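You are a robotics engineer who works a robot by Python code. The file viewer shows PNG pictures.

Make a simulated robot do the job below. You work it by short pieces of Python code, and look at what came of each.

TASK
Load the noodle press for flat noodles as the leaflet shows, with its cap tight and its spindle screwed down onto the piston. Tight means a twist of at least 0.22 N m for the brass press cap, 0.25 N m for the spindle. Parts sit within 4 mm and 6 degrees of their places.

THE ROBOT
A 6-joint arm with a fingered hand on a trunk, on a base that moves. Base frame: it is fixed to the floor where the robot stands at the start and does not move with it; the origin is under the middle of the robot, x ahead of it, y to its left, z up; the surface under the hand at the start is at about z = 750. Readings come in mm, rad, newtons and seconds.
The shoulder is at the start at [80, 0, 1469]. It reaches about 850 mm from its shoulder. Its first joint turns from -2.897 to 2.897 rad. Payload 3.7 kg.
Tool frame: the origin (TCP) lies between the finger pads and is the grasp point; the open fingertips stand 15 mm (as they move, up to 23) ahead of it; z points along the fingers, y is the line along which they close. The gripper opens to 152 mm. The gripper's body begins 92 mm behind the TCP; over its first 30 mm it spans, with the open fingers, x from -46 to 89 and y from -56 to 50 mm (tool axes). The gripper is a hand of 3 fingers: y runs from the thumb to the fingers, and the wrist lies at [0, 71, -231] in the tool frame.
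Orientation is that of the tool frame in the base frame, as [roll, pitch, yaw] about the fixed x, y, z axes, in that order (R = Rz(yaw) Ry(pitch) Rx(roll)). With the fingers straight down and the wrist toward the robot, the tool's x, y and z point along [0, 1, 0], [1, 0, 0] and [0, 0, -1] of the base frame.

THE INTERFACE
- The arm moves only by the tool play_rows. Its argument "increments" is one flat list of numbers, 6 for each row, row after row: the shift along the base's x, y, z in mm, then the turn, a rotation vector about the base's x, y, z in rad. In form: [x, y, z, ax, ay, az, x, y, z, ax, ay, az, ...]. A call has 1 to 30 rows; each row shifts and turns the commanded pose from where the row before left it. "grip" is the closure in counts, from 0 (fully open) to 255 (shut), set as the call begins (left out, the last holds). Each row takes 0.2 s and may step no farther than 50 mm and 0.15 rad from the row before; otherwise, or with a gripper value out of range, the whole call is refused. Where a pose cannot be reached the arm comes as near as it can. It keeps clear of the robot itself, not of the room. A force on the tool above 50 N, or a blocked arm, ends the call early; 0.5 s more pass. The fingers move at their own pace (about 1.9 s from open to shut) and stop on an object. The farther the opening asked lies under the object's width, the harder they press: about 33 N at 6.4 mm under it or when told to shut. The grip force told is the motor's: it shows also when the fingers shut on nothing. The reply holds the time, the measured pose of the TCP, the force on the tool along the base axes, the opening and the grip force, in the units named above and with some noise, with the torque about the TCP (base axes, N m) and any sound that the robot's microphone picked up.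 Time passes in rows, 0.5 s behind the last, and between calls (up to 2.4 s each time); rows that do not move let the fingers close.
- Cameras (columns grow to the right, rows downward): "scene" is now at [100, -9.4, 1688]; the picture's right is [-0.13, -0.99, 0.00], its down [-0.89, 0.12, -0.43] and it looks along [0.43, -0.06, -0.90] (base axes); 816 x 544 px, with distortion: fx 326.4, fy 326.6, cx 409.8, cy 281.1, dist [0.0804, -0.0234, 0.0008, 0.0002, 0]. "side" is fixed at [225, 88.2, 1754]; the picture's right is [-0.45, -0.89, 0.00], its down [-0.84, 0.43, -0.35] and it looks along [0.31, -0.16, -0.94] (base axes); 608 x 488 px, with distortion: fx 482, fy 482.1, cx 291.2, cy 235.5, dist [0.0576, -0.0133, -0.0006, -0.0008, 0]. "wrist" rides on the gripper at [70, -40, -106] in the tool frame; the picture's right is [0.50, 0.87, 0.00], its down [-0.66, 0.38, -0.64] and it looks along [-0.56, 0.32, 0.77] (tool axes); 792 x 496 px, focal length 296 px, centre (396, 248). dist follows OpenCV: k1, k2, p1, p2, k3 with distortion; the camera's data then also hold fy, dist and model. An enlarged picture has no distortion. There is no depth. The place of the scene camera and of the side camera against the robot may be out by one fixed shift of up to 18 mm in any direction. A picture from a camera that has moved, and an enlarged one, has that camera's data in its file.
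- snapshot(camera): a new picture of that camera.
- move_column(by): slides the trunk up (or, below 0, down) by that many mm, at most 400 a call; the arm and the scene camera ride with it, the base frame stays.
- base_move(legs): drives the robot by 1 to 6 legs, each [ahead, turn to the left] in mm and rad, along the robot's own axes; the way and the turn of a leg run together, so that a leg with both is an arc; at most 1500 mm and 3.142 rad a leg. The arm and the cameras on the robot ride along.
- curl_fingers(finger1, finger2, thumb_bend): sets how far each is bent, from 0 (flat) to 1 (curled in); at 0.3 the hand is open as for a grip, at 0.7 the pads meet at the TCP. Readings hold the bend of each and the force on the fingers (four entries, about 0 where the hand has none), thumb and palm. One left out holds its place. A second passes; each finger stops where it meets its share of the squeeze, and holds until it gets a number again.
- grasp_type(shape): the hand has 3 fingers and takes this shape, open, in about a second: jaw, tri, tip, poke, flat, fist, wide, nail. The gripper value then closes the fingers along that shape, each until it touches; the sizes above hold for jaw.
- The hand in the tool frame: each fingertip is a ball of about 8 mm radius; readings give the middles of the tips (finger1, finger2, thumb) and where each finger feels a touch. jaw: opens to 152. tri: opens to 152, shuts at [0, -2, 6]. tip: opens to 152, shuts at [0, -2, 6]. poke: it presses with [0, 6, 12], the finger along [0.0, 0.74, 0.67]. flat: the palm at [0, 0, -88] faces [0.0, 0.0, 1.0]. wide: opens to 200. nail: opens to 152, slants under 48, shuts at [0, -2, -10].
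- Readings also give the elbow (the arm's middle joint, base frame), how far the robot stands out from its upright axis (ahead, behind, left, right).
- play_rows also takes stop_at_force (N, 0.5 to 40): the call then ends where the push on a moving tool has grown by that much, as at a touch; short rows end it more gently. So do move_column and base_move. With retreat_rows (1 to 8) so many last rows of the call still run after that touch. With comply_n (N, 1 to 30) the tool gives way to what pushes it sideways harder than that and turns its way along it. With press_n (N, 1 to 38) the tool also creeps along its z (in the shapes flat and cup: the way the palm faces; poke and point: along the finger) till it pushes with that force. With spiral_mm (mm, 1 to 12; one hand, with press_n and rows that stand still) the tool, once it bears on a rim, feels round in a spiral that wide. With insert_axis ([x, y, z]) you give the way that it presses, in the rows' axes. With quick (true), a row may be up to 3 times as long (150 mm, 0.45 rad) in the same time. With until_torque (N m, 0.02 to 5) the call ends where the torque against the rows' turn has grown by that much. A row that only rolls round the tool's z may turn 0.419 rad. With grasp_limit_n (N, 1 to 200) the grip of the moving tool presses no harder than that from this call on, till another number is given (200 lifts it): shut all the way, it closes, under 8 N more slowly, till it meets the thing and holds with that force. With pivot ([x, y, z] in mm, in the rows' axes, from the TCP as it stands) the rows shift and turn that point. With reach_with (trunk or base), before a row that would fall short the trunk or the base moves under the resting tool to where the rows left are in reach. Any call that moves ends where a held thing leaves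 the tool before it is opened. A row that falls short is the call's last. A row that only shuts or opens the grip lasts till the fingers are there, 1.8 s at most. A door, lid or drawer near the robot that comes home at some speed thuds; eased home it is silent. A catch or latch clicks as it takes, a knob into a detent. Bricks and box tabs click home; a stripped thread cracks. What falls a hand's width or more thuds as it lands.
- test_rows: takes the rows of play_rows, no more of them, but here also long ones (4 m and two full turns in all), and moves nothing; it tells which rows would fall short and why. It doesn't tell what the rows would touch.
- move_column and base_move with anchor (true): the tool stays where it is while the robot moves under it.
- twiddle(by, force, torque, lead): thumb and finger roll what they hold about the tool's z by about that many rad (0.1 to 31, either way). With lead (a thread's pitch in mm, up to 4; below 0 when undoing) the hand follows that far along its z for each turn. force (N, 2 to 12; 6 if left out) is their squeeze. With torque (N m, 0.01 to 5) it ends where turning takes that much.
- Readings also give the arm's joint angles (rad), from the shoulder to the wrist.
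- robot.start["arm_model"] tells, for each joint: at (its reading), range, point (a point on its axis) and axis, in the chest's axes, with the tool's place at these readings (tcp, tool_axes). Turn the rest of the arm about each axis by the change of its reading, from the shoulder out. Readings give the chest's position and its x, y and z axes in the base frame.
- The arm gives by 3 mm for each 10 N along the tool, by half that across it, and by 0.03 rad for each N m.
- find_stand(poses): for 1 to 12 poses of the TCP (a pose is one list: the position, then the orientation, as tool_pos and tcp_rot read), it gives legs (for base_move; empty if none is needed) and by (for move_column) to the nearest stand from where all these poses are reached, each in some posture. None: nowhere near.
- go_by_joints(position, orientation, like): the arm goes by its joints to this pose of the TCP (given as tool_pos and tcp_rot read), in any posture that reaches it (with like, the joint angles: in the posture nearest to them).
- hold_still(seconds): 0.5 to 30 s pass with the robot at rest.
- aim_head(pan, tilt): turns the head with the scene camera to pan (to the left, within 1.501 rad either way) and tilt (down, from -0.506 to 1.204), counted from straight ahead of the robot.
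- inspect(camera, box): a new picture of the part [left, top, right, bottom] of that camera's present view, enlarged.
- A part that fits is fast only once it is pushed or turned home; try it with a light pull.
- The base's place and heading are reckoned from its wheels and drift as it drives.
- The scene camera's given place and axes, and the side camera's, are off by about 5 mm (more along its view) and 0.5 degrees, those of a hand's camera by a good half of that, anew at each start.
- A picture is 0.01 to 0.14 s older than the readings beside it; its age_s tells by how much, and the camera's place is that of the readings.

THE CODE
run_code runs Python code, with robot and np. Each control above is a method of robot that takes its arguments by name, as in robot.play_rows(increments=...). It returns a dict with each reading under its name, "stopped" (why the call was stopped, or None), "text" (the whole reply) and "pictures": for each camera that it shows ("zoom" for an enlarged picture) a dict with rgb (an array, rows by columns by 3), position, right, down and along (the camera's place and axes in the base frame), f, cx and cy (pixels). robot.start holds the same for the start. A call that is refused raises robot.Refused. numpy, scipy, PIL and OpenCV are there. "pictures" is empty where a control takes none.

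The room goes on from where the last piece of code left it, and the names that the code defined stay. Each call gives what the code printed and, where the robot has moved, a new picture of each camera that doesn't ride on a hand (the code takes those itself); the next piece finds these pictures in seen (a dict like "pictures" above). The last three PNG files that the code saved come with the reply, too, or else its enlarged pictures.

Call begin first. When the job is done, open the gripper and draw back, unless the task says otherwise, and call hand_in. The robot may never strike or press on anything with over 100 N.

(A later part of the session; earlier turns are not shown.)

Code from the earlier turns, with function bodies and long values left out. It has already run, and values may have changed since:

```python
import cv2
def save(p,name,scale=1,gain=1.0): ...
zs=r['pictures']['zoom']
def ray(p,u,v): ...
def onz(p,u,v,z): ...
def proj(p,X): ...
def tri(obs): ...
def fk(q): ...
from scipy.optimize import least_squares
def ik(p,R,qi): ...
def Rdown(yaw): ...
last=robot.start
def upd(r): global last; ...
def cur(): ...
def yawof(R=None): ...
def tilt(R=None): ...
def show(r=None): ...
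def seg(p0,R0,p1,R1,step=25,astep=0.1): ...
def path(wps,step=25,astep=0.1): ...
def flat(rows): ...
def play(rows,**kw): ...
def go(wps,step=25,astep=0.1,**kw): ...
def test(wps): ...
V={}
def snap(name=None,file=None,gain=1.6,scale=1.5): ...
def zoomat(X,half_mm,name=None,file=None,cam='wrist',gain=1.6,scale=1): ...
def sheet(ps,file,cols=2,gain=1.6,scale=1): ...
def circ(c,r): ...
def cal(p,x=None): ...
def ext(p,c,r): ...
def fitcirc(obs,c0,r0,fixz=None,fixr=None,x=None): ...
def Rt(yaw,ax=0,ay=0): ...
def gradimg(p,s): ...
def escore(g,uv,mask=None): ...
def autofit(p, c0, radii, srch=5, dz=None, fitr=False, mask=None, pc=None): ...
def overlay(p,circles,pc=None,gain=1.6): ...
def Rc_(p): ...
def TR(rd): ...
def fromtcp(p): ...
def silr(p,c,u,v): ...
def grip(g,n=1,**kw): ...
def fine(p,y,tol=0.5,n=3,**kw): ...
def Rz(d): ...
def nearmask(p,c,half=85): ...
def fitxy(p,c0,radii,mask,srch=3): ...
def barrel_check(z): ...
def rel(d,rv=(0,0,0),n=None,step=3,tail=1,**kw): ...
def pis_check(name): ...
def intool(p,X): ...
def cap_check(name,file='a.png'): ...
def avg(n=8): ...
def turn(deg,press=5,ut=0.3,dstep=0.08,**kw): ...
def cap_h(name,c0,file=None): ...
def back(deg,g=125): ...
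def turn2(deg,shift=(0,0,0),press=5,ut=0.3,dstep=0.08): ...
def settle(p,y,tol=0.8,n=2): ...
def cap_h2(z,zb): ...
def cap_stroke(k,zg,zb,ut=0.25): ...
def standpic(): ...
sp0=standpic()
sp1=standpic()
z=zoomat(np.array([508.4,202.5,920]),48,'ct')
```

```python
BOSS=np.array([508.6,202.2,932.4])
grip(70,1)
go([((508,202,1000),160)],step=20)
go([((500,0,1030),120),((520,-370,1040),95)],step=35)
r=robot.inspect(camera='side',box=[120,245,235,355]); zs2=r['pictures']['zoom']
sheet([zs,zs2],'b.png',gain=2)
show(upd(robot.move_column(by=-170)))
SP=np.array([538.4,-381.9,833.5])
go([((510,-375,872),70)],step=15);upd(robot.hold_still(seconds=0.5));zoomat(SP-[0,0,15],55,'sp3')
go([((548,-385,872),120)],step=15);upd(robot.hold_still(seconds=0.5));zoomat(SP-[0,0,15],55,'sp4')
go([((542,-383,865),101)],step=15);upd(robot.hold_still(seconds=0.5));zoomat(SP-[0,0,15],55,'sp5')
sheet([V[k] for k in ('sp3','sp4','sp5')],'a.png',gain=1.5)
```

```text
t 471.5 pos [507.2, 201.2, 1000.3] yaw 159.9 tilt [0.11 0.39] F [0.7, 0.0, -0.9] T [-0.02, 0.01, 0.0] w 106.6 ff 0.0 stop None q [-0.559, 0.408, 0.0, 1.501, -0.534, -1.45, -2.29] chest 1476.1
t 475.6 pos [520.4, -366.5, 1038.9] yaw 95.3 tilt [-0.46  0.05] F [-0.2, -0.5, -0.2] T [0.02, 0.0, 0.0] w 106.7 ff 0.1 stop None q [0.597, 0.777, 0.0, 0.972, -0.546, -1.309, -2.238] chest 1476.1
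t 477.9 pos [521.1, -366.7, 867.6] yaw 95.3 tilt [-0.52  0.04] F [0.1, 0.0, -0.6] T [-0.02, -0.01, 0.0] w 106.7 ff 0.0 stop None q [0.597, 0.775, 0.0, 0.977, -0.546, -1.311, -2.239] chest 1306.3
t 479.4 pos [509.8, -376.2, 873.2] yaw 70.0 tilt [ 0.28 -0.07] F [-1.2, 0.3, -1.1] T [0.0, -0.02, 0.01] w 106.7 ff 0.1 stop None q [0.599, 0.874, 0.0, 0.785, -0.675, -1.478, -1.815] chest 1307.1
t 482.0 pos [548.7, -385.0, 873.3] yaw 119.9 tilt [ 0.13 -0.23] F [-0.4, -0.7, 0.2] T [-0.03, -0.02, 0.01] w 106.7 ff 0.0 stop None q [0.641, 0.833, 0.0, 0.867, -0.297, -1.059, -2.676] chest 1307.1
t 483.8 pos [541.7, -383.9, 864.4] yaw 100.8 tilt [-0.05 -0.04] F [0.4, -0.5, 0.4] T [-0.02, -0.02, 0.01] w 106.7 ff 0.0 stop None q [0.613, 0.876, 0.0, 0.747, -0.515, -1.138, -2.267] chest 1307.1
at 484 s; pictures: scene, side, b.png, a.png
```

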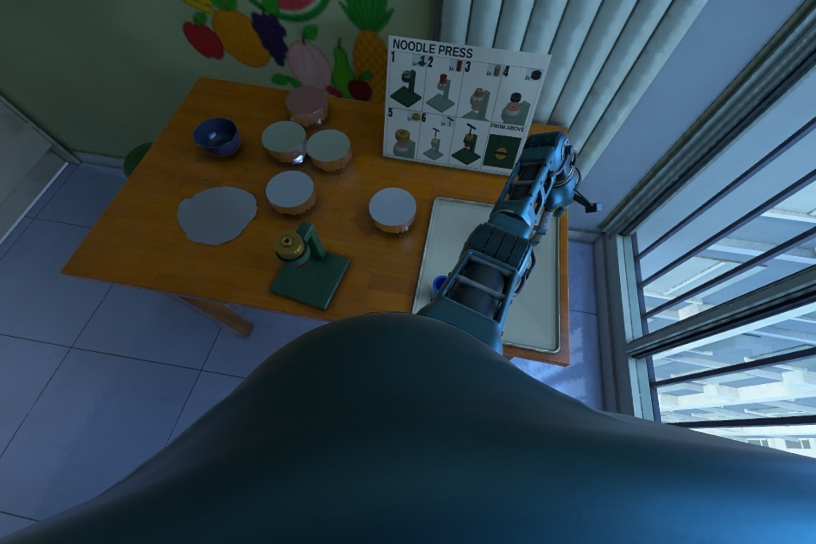

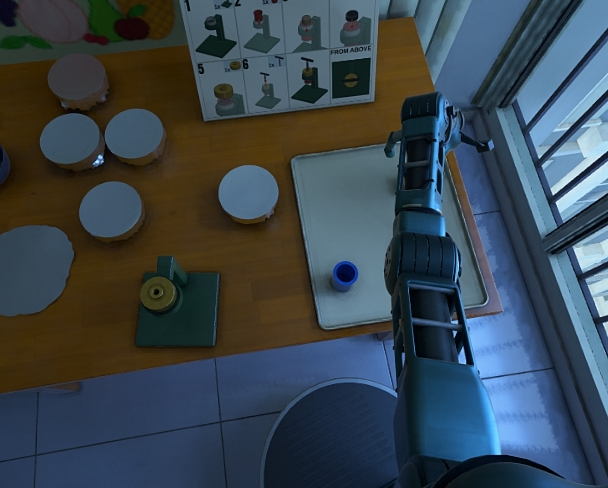

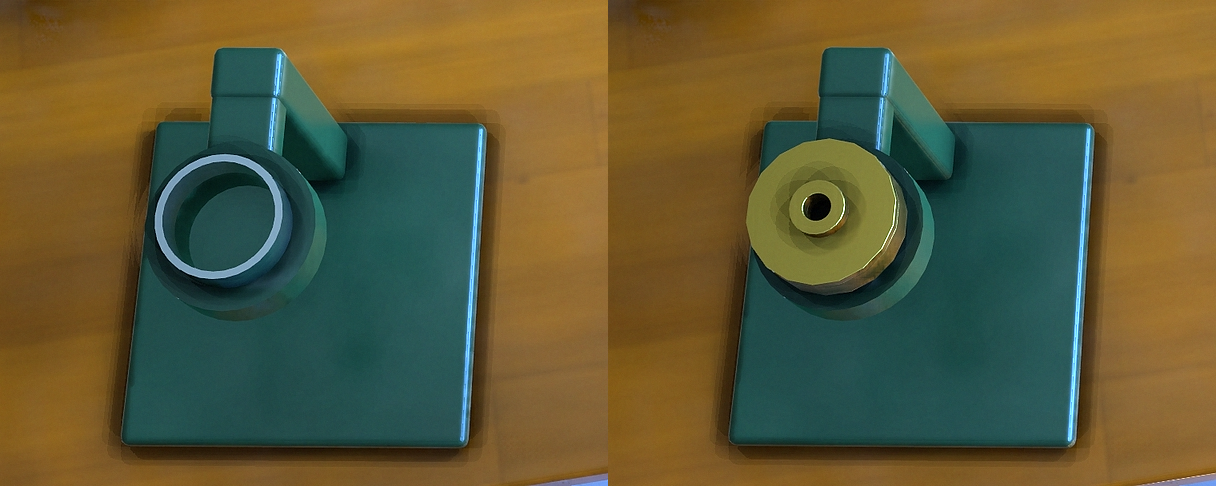

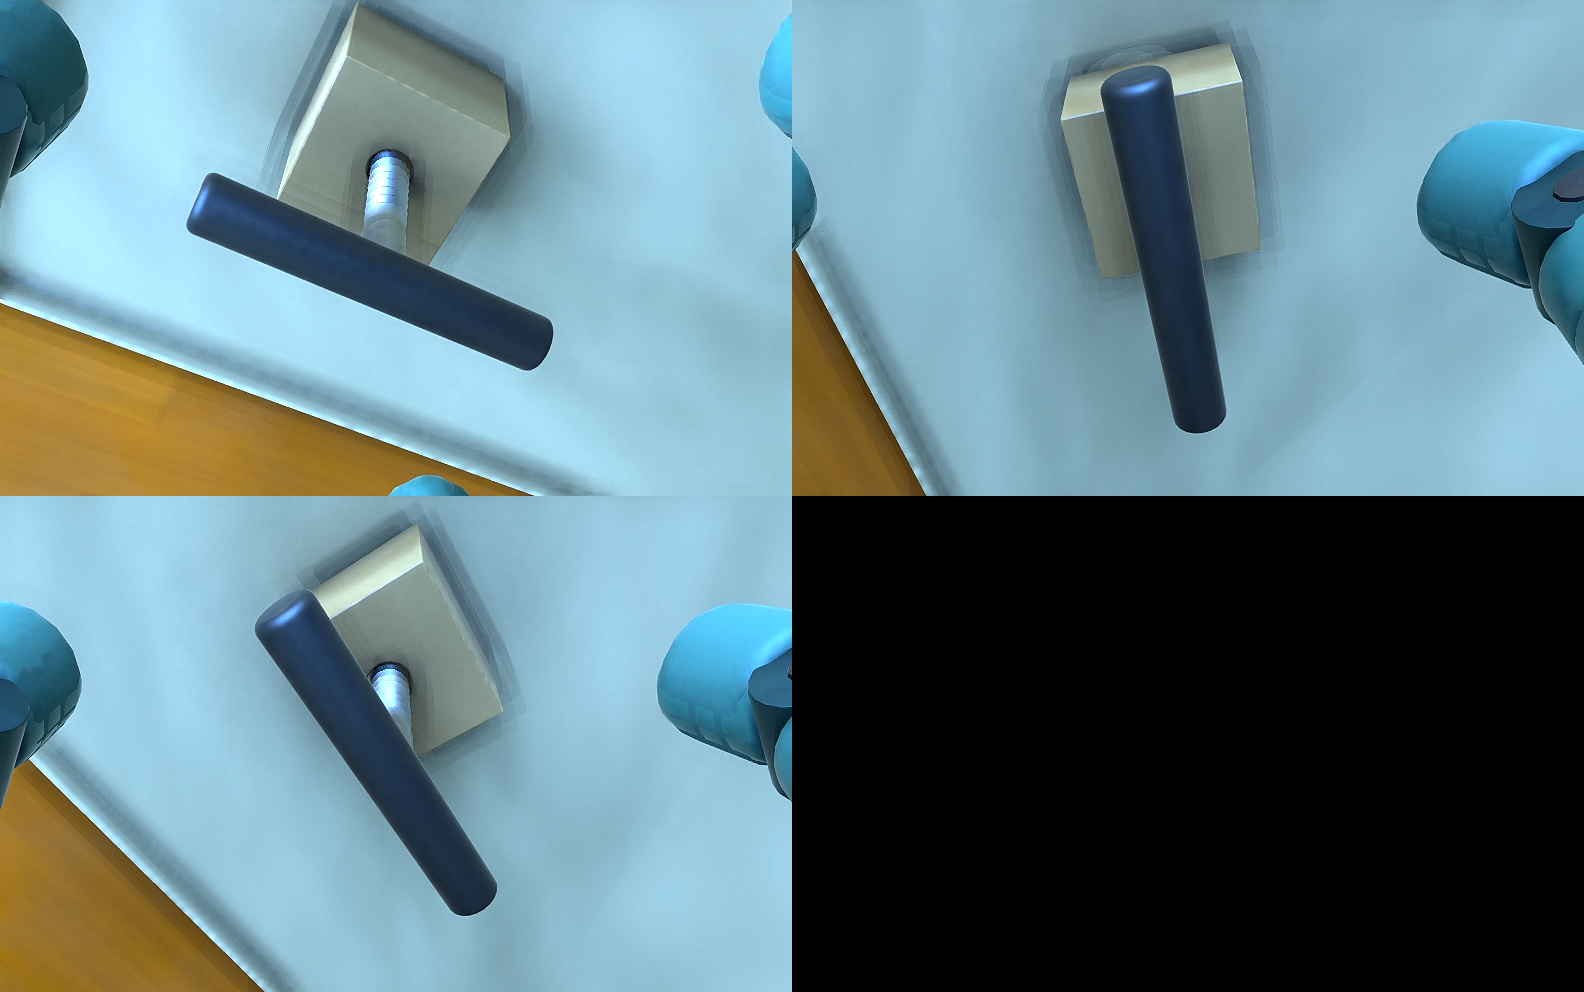

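```python
def barmask(z,c0,thr=None):
    a=z['rgb'].astype(float);g=cv2.GaussianBlur(a,(0,0),0.8)
    m=((g[...,1]<(thr or 62))&(g[...,2]>g[...,1]*1.22)).astype(np.uint8)
    m=cv2.morphologyEx(m,cv2.MORPH_OPEN,np.ones((5,5),np.uint8))
    n,lab,st,cen=cv2.connectedComponentsWithStats(m)
    u,v=proj(cal(z),c0)[0];k=lab[int(v),int(u)]
    if k==0: k=1+np.argmax(st[1:,4])
    pts=cv2.findContours((lab==k).astype(np.uint8),cv2.RETR_EXTERNAL,cv2.CHAIN_APPROX_NONE)[0][0]
    hull=cv2.convexHull(pts);mm=np.zeros_like(m);cv2.fillConvexPoly(mm,hull,1)
    return cv2.findContours(mm,cv2.RETR_EXTERNAL,cv2.CHAIN_APPROX_NONE)[0][0][::8,0,:].astype(float)
def rays(p,uv):
    d=((uv[:,:1]-p['cx'])/p['f'])*p['right']+((uv[:,1:]-p['cy'])/p['f'])*p['down']+p['along']
    return np.array(p['position']),d/np.linalg.norm(d,axis=1)[:,None]
def axis(az,el): return np.array([np.cos(az)*np.cos(el),np.sin(az)*np.cos(el),np.sin(el)])
def cylsd(o,d,c,a,r,L,b=1.5):
    w=o-c;da=d@a;t=-((d@w)-da*(w@a))/(1-da**2)
    ts=t[:,None]+np.linspace(-14,14,113)[None]
    X=w+ts[...,None]*d[:,None,:];s=X@a;rr=np.linalg.norm(X-s[...,None]*a,axis=2)
    q1=rr-(r-b);q2=np.abs(s)-(L-b)
    sd=np.hypot(np.maximum(q1,0),np.maximum(q2,0))+np.minimum(np.maximum(q1,q2),0)-b
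    return sd.min(1)
def fitbar(views,c0,az0,r=None,L=None,el=None,z=None):
    RS=[rays(cal(p),uv) for p,uv in views]
    def un(v): return np.array([v[0],v[1],v[2] if z is None else z]),axis(v[3],v[4] if el is None else el),(r or v[5]),(L or v[6])
    x0=np.r_[c0,np.radians(az0),0,6,40]
    def f(v): return np.r_[np.concatenate([cylsd(o,d,*un(v)) for o,d in RS]),1e-3*(v-x0)]
    s=least_squares(f,x0,loss='soft_l1',f_scale=0.4);c,a,r_,L_=un(s.x)
    return c,np.degrees(s.x[3]),np.degrees(np.arcsin(a[2])),r_,L_,s.fun.std()
BV=[(V[k],barmask(V[k],SP)) for k in ('sp1','sp2','sp3','sp4','sp5')]
res_=fitbar(BV,SP,71);print(res_)
for b in BV: print(fitbar([b],SP,71,r=res_[3],L=res_[4]),fitbar([b],SP,71,r=res_[3],L=res_[4],el=0,z=res_[0][2])[:2])
ims=[]
for p,uv in BV[1:]:
    a=np.clip(p['rgb']*1.5,0,255).astype(np.uint8).copy()
    for u,v in uv: cv2.circle(a,(int(u),int(v)),1,(255,255,0),-1)
    ims.append(a)
sheet(ims,'a.png',gain=1)
z=V['sp3'];print('hole',onz(cal(z),389,168,788.2),'shaft r',silr(z,SP,368,190),silr(z,SP,408,190))
```

```text
(array([ 538.941, -381.302,  831.548]), np.float64(71.63824023761269), np.float64(0.46243072104360555), np.float64(5.961823862981326), np.float64(39.57234724448025), np.float64(0.7715652774406583))
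(array([ 540.371, -380.555,  832.103]), np.float64(70.78238196216394), np.float64(-1.0505087220966245), np.float64(5.961823862981326), np.float64(39.57234724448025), np.float64(0.1594606028228147)) (array([ 540.745, -380.524,  831.548]), np.float64(71.40217721462808))
(array([ 538.81 , -380.837,  831.42 ]), np.float64(71.64189850786848), np.float64(0.3942304513816355), np.float64(5.961823862981326), np.float64(39.57234724448025), np.float64(0.24035609940496636)) (array([ 538.762, -380.932,  831.548]), np.float64(71.61538906906887))
(array([ 537.544, -381.648,  833.058]), np.float64(70.02478291983246), np.float64(-1.9519887559196194), np.float64(5.961823862981326), np.float64(39.57234724448025), np.float64(0.09863310864631296)) (array([ 538.532, -381.956,  831.548]), np.float64(71.37753859466729))
(array([ 539.384, -381.809,  831.713]), np.float64(71.56405225293648), np.float64(-0.2577558408740416), np.float64(5.961823862981326), np.float64(39.57234724448025), np.float64(0.16380459797536912)) (array([ 539.409, -381.762,  831.548]), np.float64(71.57787197602295))
(array([ 537.842, -379.861,  833.038]), np.float64(70.72269912566671), np.float64(-2.7395253163074114), np.float64(5.961823862981326), np.float64(39.57234724448025), np.float64(0.1821832817659998)) (array([ 538.339, -379.714,  831.548]), np.float64(71.47954195072276))
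hole [ 536.393 -382.385  788.2  ] shaft r 4.9150856340098725 -4.730774488824175
at 484 s; pictures: a.png
```

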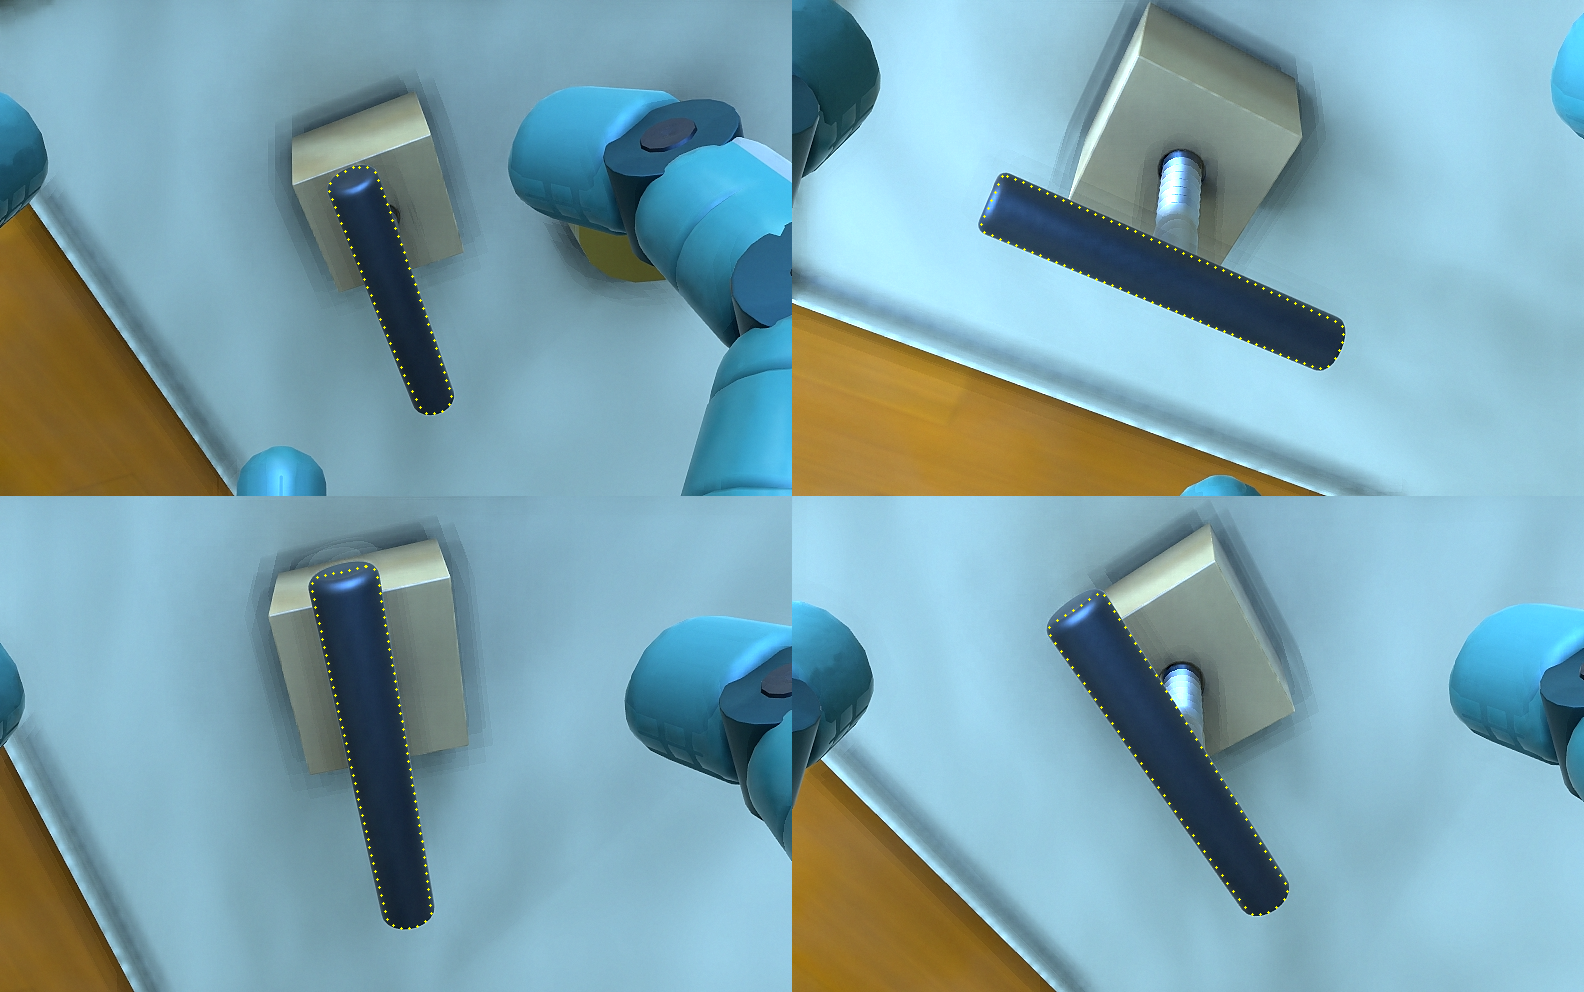

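```python
SP=np.array([538.9,-381.5,831.7])
grip(160,1)
tg=np.array([542.7,-382.8,837.2])
settle(tg+[0,0,25],101.5)
go([(tg,101.5)],step=4,stop_at_force=3)
settle(tg,101.5,tol=0.7,n=3)
z=zoomat(SP-[0,0,5],50,'sp6');b=(z,barmask(z,SP))
rb=fitbar([b],SP,71,r=6,L=39.8,el=0,z=831.7);print(rb,intool(z,rb[0]))
save(z,'a.png',1.4,1.5)
```

```text
t 488.0 pos [543.3, -383.2, 862.4] yaw 101.4 tilt [-0.19  0.06] F [0.4, -0.2, 0.3] T [0.01, 0.0, 0.03] w 57.0 ff 0.1 stop None q [0.611, 0.88, 0.0, 0.735, -0.513, -1.126, -2.272] chest 1307.1
t 489.8 pos [541.6, -383.3, 836.8] yaw 101.5 tilt [-0.05 -0.04] F [0.0, 0.0, 0.2] T [0.03, 0.0, 0.02] w 57.0 ff 0.1 stop None q [0.611, 0.895, 0.0, 0.602, -0.546, -1.023, -2.208] chest 1307.1
t 491.3 pos [542.8, -382.6, 837.9] yaw 101.5 tilt [-0.03 -0.16] F [0.4, -0.5, 0.2] T [0.01, 0.02, -0.01] w 57.0 ff 0.1 stop None q [0.607, 0.897, 0.0, 0.602, -0.548, -1.025, -2.206] chest 1307.1
(array([ 540.013, -380.273,  831.7  ]), np.float64(71.23871881518762), np.float64(0.0), 6, 39.8, np.float64(0.28685669912025547)) [3.195 1.49  5.787]
at 491 s; pictures: scene, side, a.png
```

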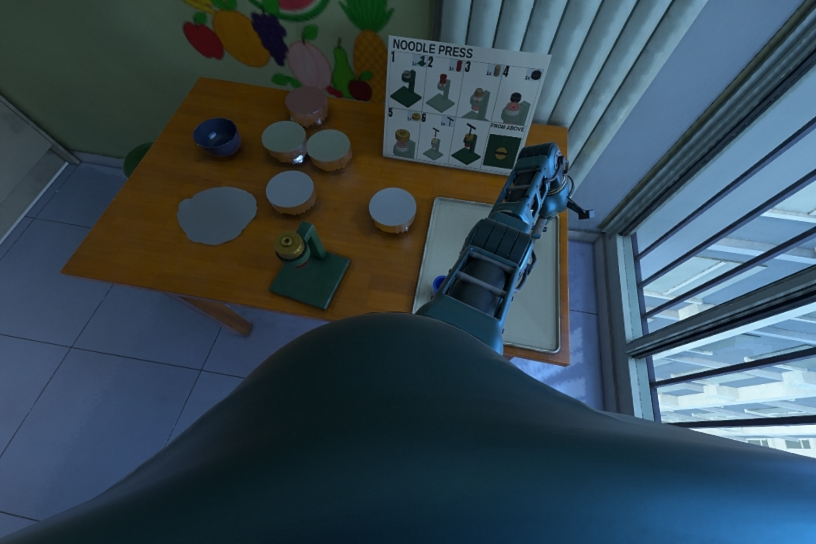

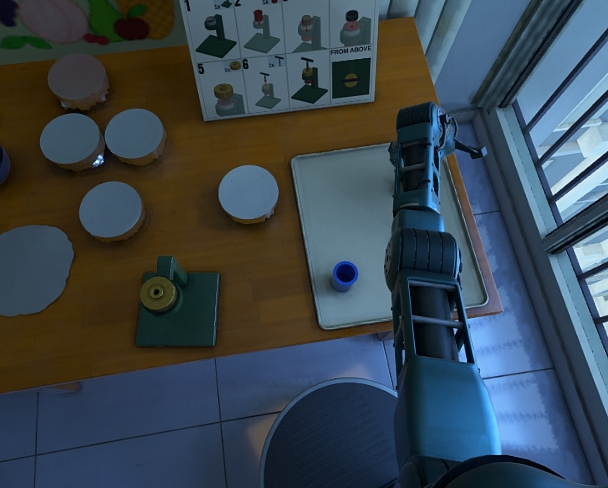

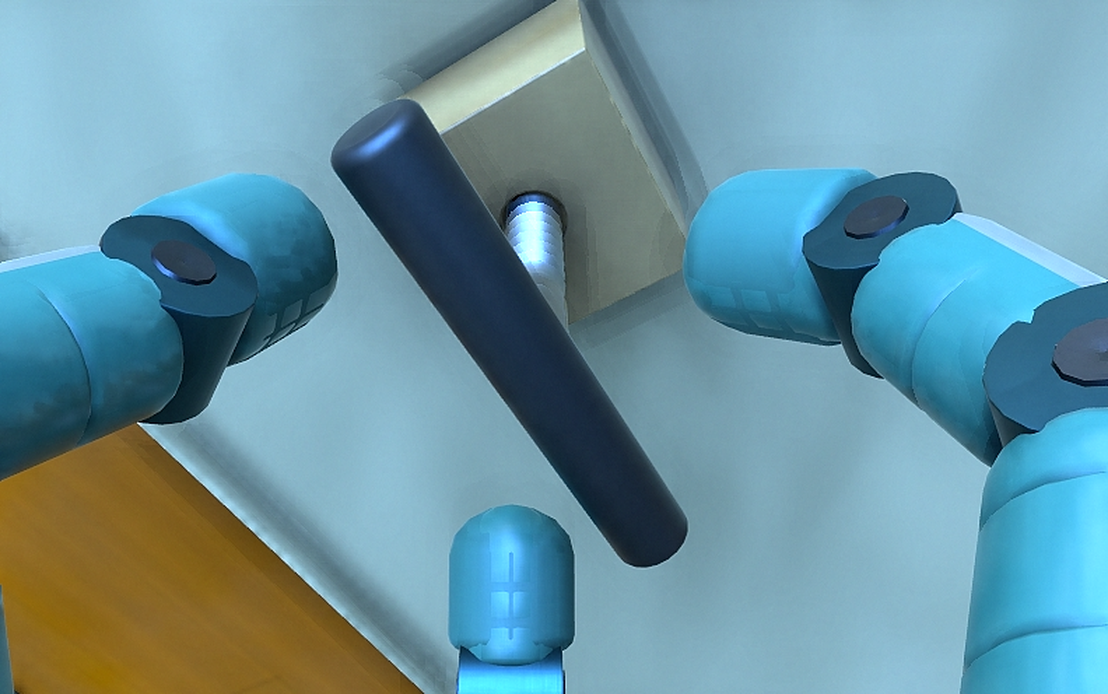

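```python
for g in (200,212):
    r=grip(g,2,grasp_limit_n=12);print(g,r['width'],r['ft_force'],r['finger forces'],r['fingertips'])
r=grip(255,5,grasp_limit_n=12);print(r['text'])
z=zoomat(SP-[0,0,5],50,'sp7');save(z,'a.png',1.4,1.5)
```

```text
200 32.0 [-0.7, -0.8, -0.7] [0.1, 0.0, 0.0, 0.1, 0.1, 0.1] [[20.4, 12.0, 6.3], [-21.2, 11.9, 6.3], [0.6, -23.3, 5.9]]
212 23.8 [0.7, -0.3, -0.5] [2.9, 1.5, 0.1, 0.0, 1.5, 0.0] [[16.7, 8.9, 5.1], [-13.4, 7.4, 4.2], [-0.1, -14.4, 4.0]]
t: 495.2
tool_pos: [542.6, -382.7, 837.3]
tcp_rot: [-3.139, -0.002, -2.941]
ft_force: [-1.1, -0.2, 0.4]
mean force: [-0.29, -0.07, -0.17]
ft_torque: [0.0, 0.05, -0.02]
width: 21.9
finger_force: 11.7
shape: jaw
bend: [0.65, 0.7, 0.66]
finger forces: [10.5, 5.3, 0.1, 0.1, 5.2, 0.0]
fingertips: [[16.7, 8.9, 5.1], [-9.6, 6.2, 2.3], [0.1, -12.3, 2.9]]
touch: [[10.7, 5.7, 4.6], [-5.4, 9.1, 2.1], [4.3, -9.2, 2.5]]
joint angles: [0.607, 0.899, 0.0, 0.597, -0.55, -1.023, -2.204]
elbow: [316.1, -167.0, 1123.8]
joints allow a turn about the tool's z of: [0.175, -0.524]
trunk travel left (down, up): [-667.0, 173.0]
robot x, y, heading: [1.0, -1.6, -0.003]
stands out: [597.0, 268.0, 304.0, 458.0]
chest position: [-0.6, 0.5, 1307.1]
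chest axes: [[1.0, 0.0, -0.0001], [0.0, 1.0, 0.0002], [0.0001, -0.0002, 1.0]]
head pan, tilt: [-0.134, 1.126]
at 495 s; pictures: scene, side, a.png
```

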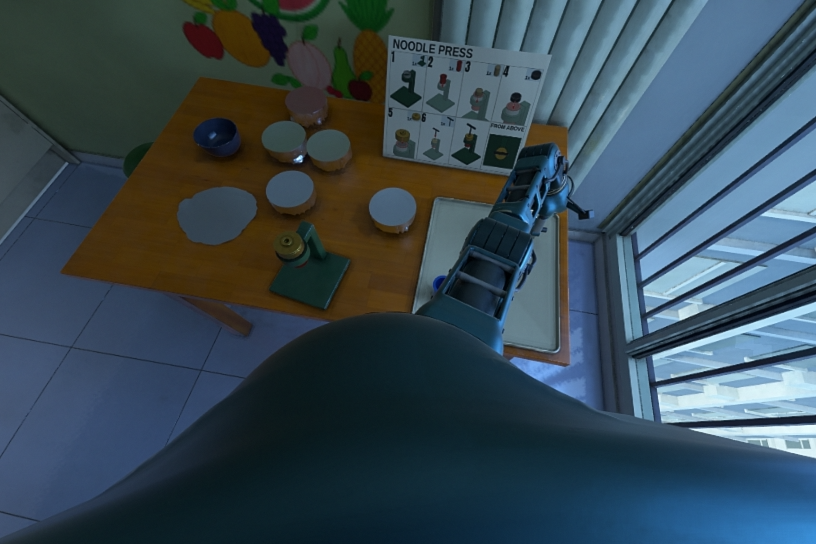

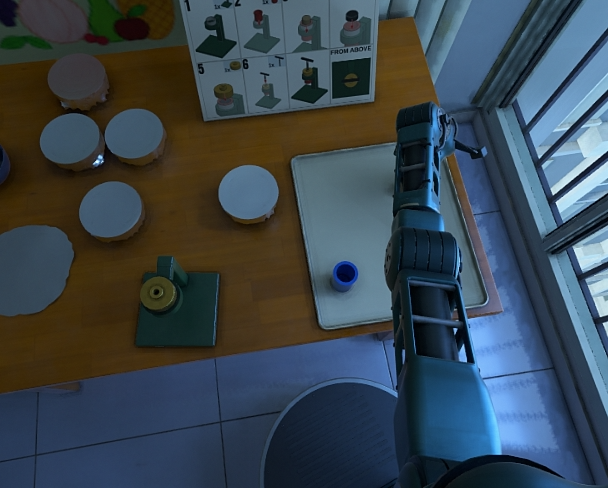

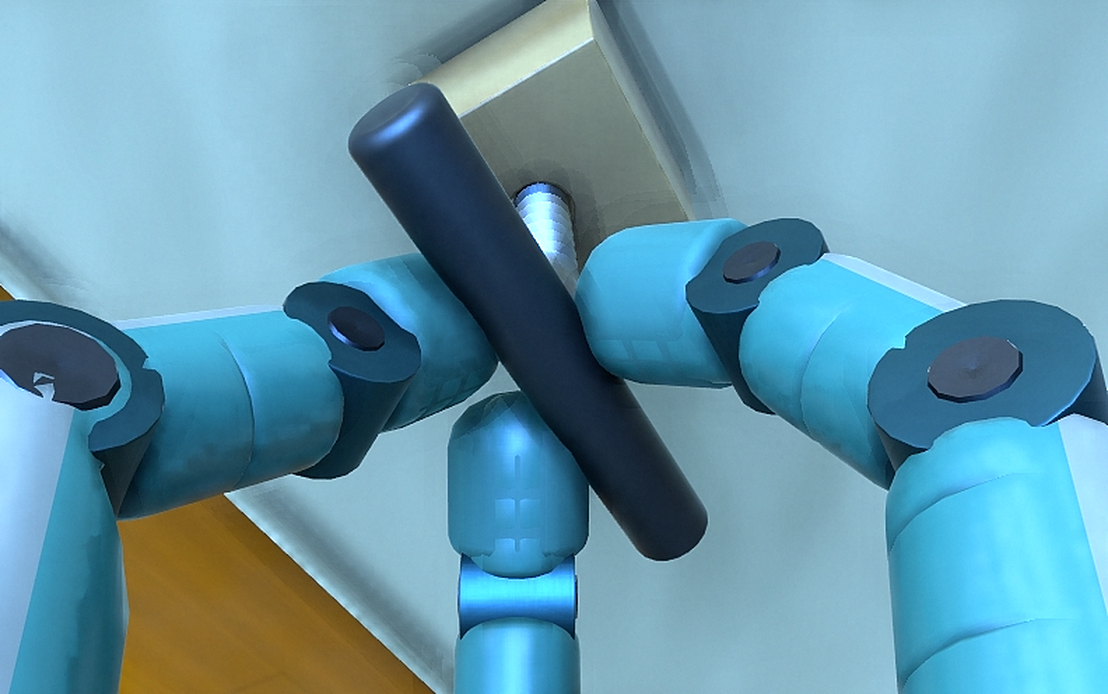

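```python
rel([0,0,12],step=2,stop_at_force=4);F,T,P=avg(2)
z1=zoomat(SP-[0,0,15],55,'sp8')
rel([0,0,33],step=3,stop_at_force=4);F,T,P=avg(2)
z2=zoomat(cur()[0]-[0,0,35],55,'sp9');print(last['fingertips'],last.get('touch'))
sheet([z1,z2],'a.png',gain=1.5,cols=1,scale=1.4)
```

```text
t 496.8 pos [542.6, -382.8, 848.2] yaw 101.5 tilt [-0.11 -0.06] F [-0.8, -0.3, -1.2] T [0.03, 0.01, 0.01] w 21.9 ff 11.8 stop None q [0.609, 0.885, 0.0, 0.672, -0.531, -1.075, -2.241] chest 1307.1
avg F [-0.535  0.05  -0.42 ] T [ 0.02   0.045 -0.005] P [ 542.75 -382.85  848.2 ]
t 500.5 pos [543.0, -382.4, 881.4] yaw 101.5 tilt [-0.03 -0.16] F [-0.3, -0.4, -0.4] T [-0.03, -0.01, -0.04] w 21.3 ff 12.2 stop None q [0.609, 0.869, 0.0, 0.829, -0.497, -1.199, -2.318] chest 1307.1
avg F [ 0.245 -0.02  -0.63 ] T [-0.01  -0.01   0.005] P [ 542.9 -382.4  881.1]
[[16.7, 8.9, 5.1], [-9.6, 6.2, 2.3], [-0.4, -11.0, 3.1]] [[10.9, 6.7, 4.0], [-3.6, 8.9, 1.5], [5.6, -7.8, 3.1]]
at 502 s; pictures: scene, side, a.png
```

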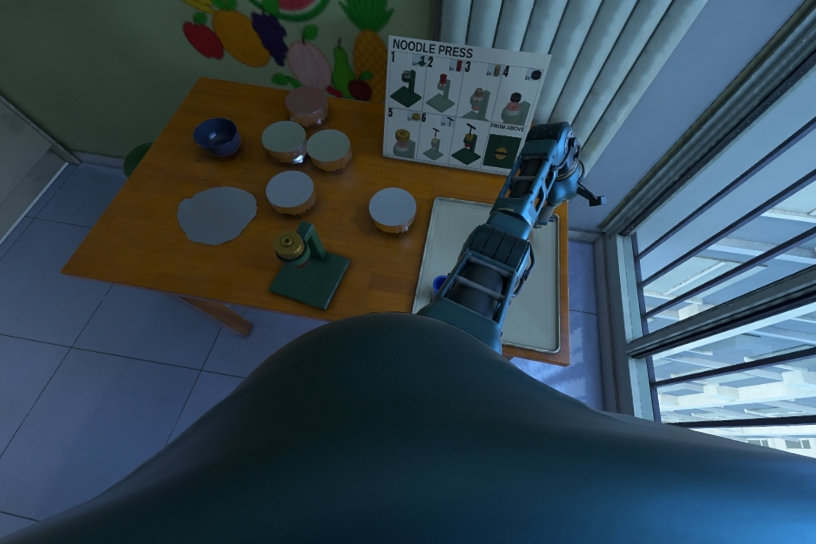

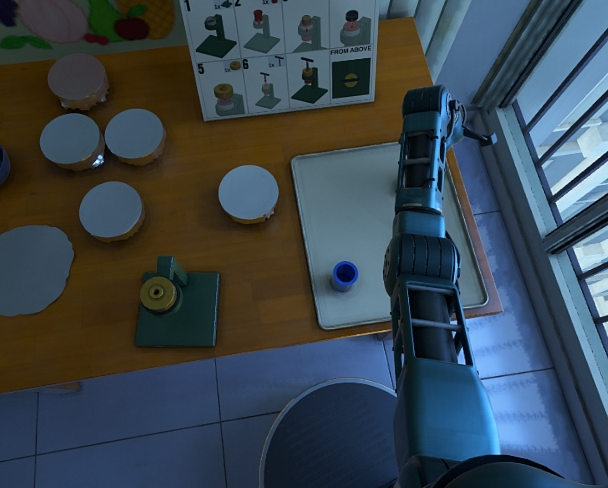

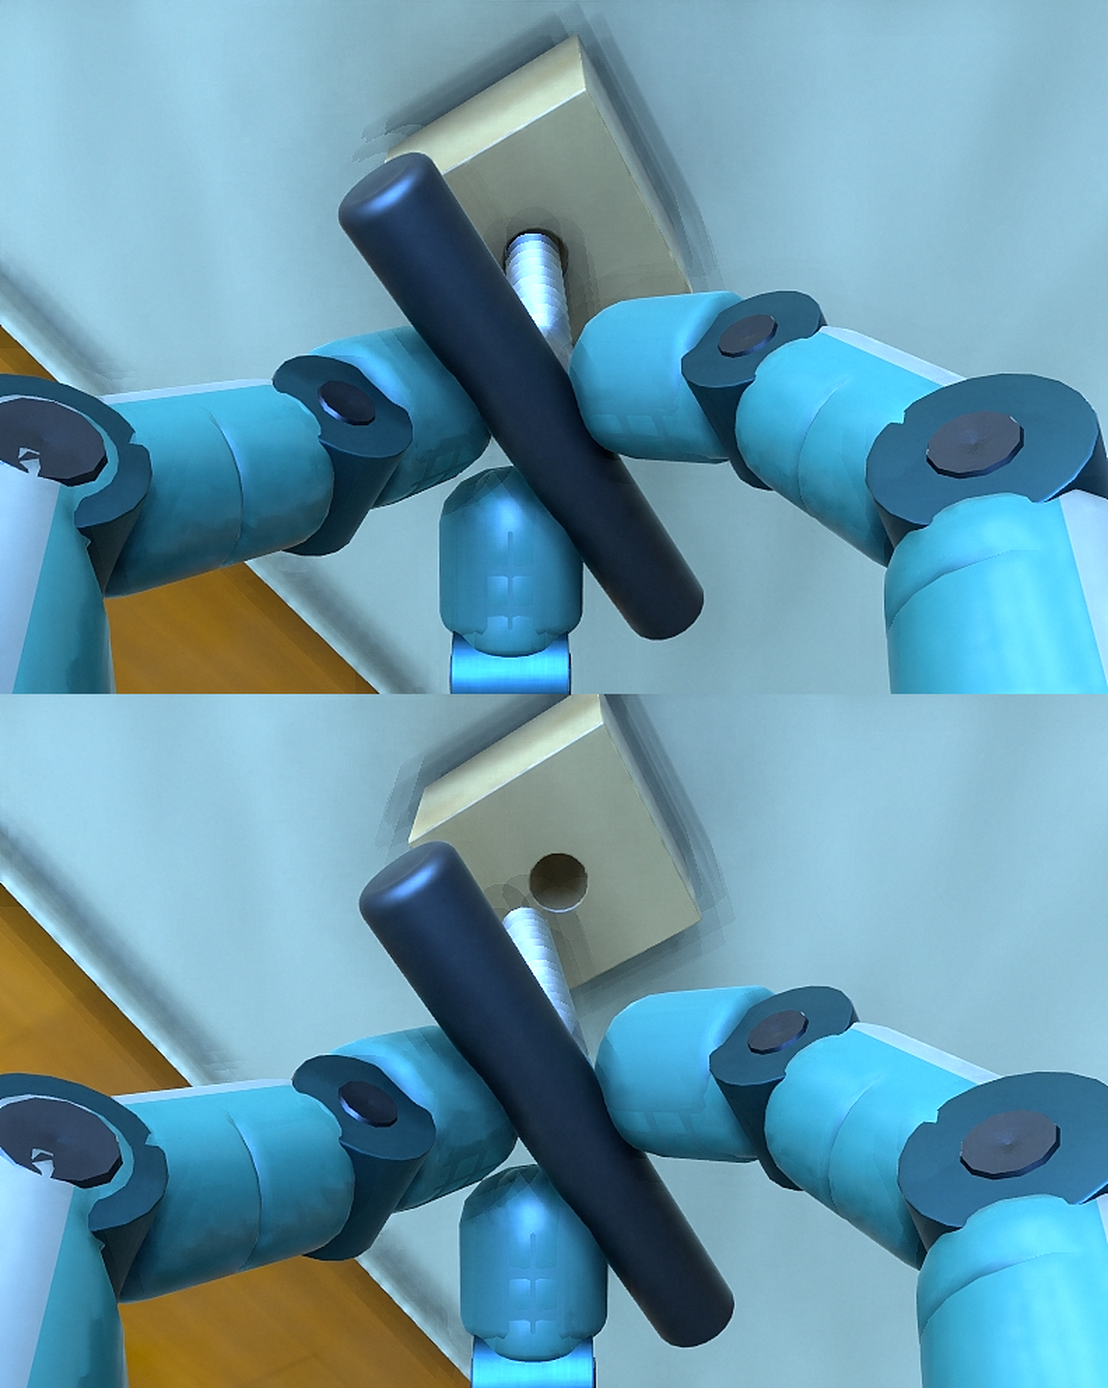

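```python
E=[]
for k in range(4):
    r=upd(robot.hold_still(seconds=4));print(r['fingertips'],r.get('touch'),r['finger forces'])
    E.append(robot.inspect(camera='wrist',box=[345,140,457,210])['pictures']['zoom'])
sheet(E,'a.png',gain=1.3)
```

```text
[[16.7, 8.9, 5.1], [-9.6, 6.2, 2.3], [-0.4, -11.0, 3.1]] [[10.7, 7.5, 3.8], [-4.2, 9.2, 2.6], [5.0, -7.8, 3.5]] [10.0, 5.2, 0.1, 0.0, 4.9, 0.1]
[[16.7, 8.9, 5.1], [-9.6, 6.2, 2.3], [-0.4, -11.0, 3.1]] [[10.4, 6.9, 4.0], [-3.9, 9.2, 2.5], [5.1, -8.1, 2.7]] [10.0, 5.2, 0.0, 0.0, 4.9, 0.0]
[[16.7, 8.9, 5.1], [-9.6, 6.2, 2.3], [-0.4, -11.0, 3.1]] [[11.4, 7.3, 4.6], [-3.5, 8.9, 2.1], [4.5, -7.2, 2.3]] [10.0, 5.3, 0.0, 0.1, 4.9, 0.1]
[[16.7, 8.9, 5.1], [-9.6, 6.2, 2.3], [-0.4, -11.0, 3.1]] [[10.4, 7.0, 4.2], [-3.9, 8.5, 2.2], [4.7, -8.6, 3.0]] [10.0, 5.3, 0.1, 0.0, 4.8, 0.0]
at 518 s; pictures: scene, side, a.png
```

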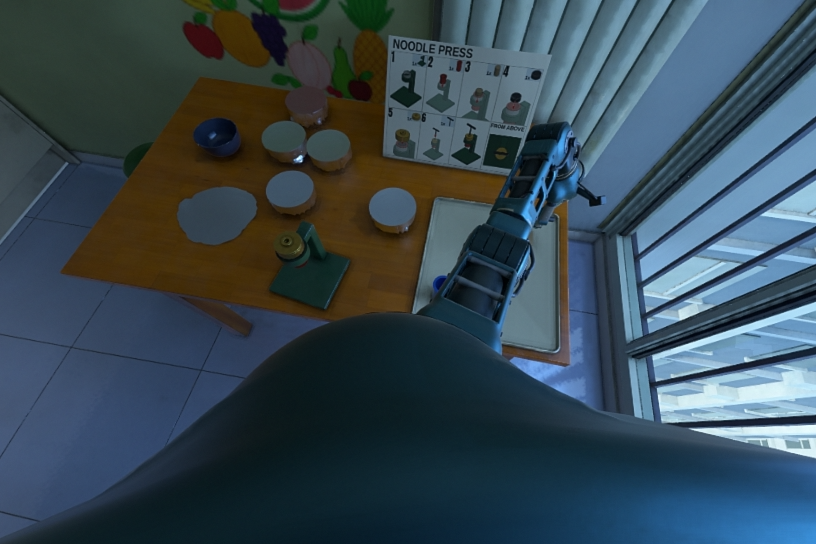

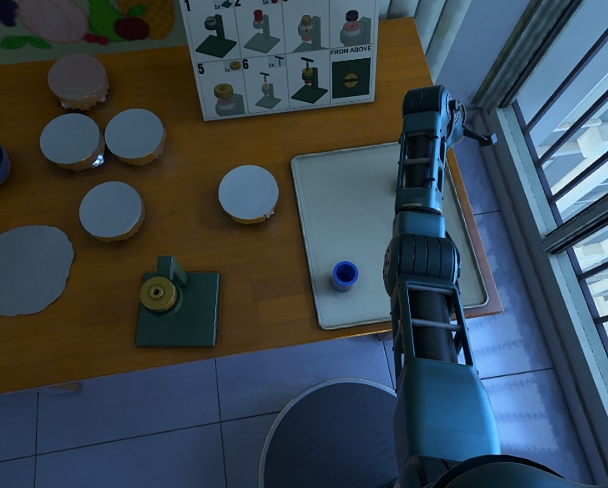

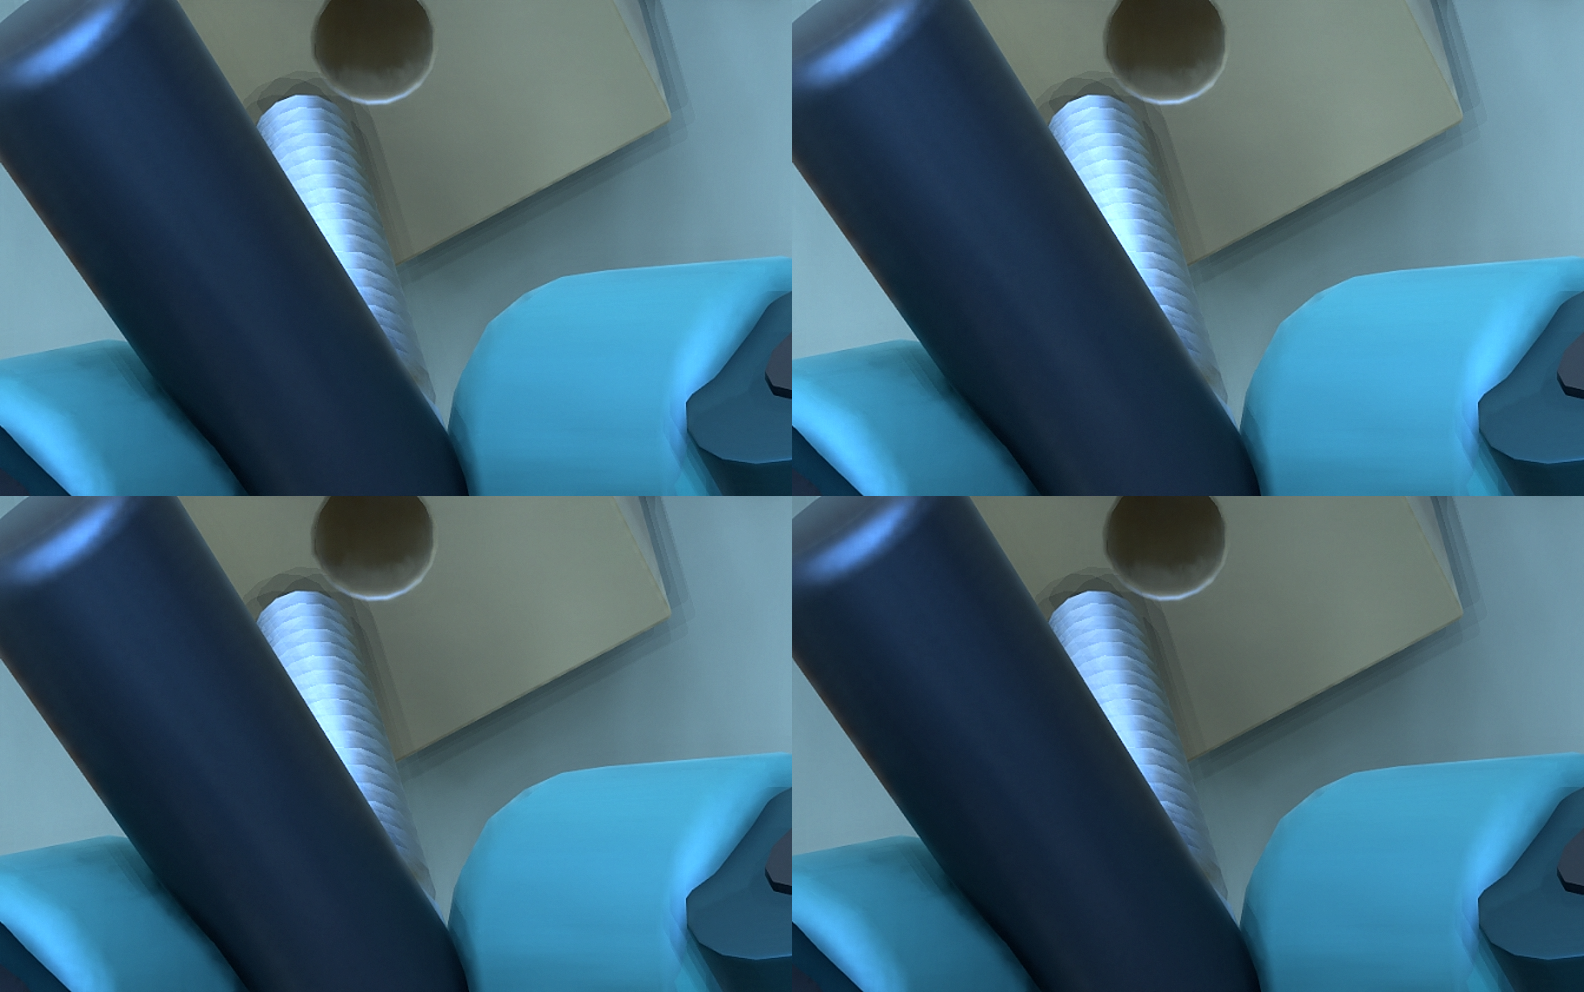

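```python
rel([5,-2,0],step=2)
r=rel([0,0,-20],step=0.6,stop_at_force=1.8);F,T,P=avg(2)
zt=zoomat(np.array([548,-384,795.]),20,'sp10');zb_=zoomat(cur()[0]-[0,0,15],50,'sp11')
rel([0,0,8],step=2)
sheet([zt,zb_],'a.png',gain=1.4,cols=1,scale=1.4)
```

```text
t 518.4 pos [547.2, -383.8, 882.2] yaw 101.5 tilt [-0.08 -0.17] F [0.8, 0.0, -0.9] T [-0.01, 0.03, -0.01] w 21.3 ff 11.7 stop None q [0.606, 0.895, 0.0, 0.773, -0.504, -1.175, -2.3] chest 1307.1
STOPPED stopped in row 22: the force on the tool changed by as much as was asked; the commanded pose now lies on the row's line, as far along as the tool got
t 523.3 pos [548.2, -384.7, 870.4] yaw 101.5 tilt [-0.03 -0.16] F [-0.6, -0.9, 0.1] T [0.03, 0.0, 0.01] w 21.3 ff 11.8 stop stopped in row 22: the force on the tool changed by as much as was asked; the commanded pose now lies on the row's line, as far along as the tool got q [0.606, 0.904, 0.0, 0.714, -0.517, -1.129, -2.274] chest 1307.1
avg F [ 0.095 -0.09   0.44 ] T [0.    0.02  0.015] P [ 548.2 -384.7  870.4]
t 525.4 pos [547.6, -385.3, 877.6] yaw 101.5 tilt [-0.03 -0.16] F [0.8, 0.0, -0.4] T [-0.01, 0.01, 0.01] w 21.3 ff 12.3 stop None q [0.607, 0.897, 0.0, 0.757, -0.508, -1.161, -2.293] chest 1307.1
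at 525 s; pictures: scene, side, a.png
```

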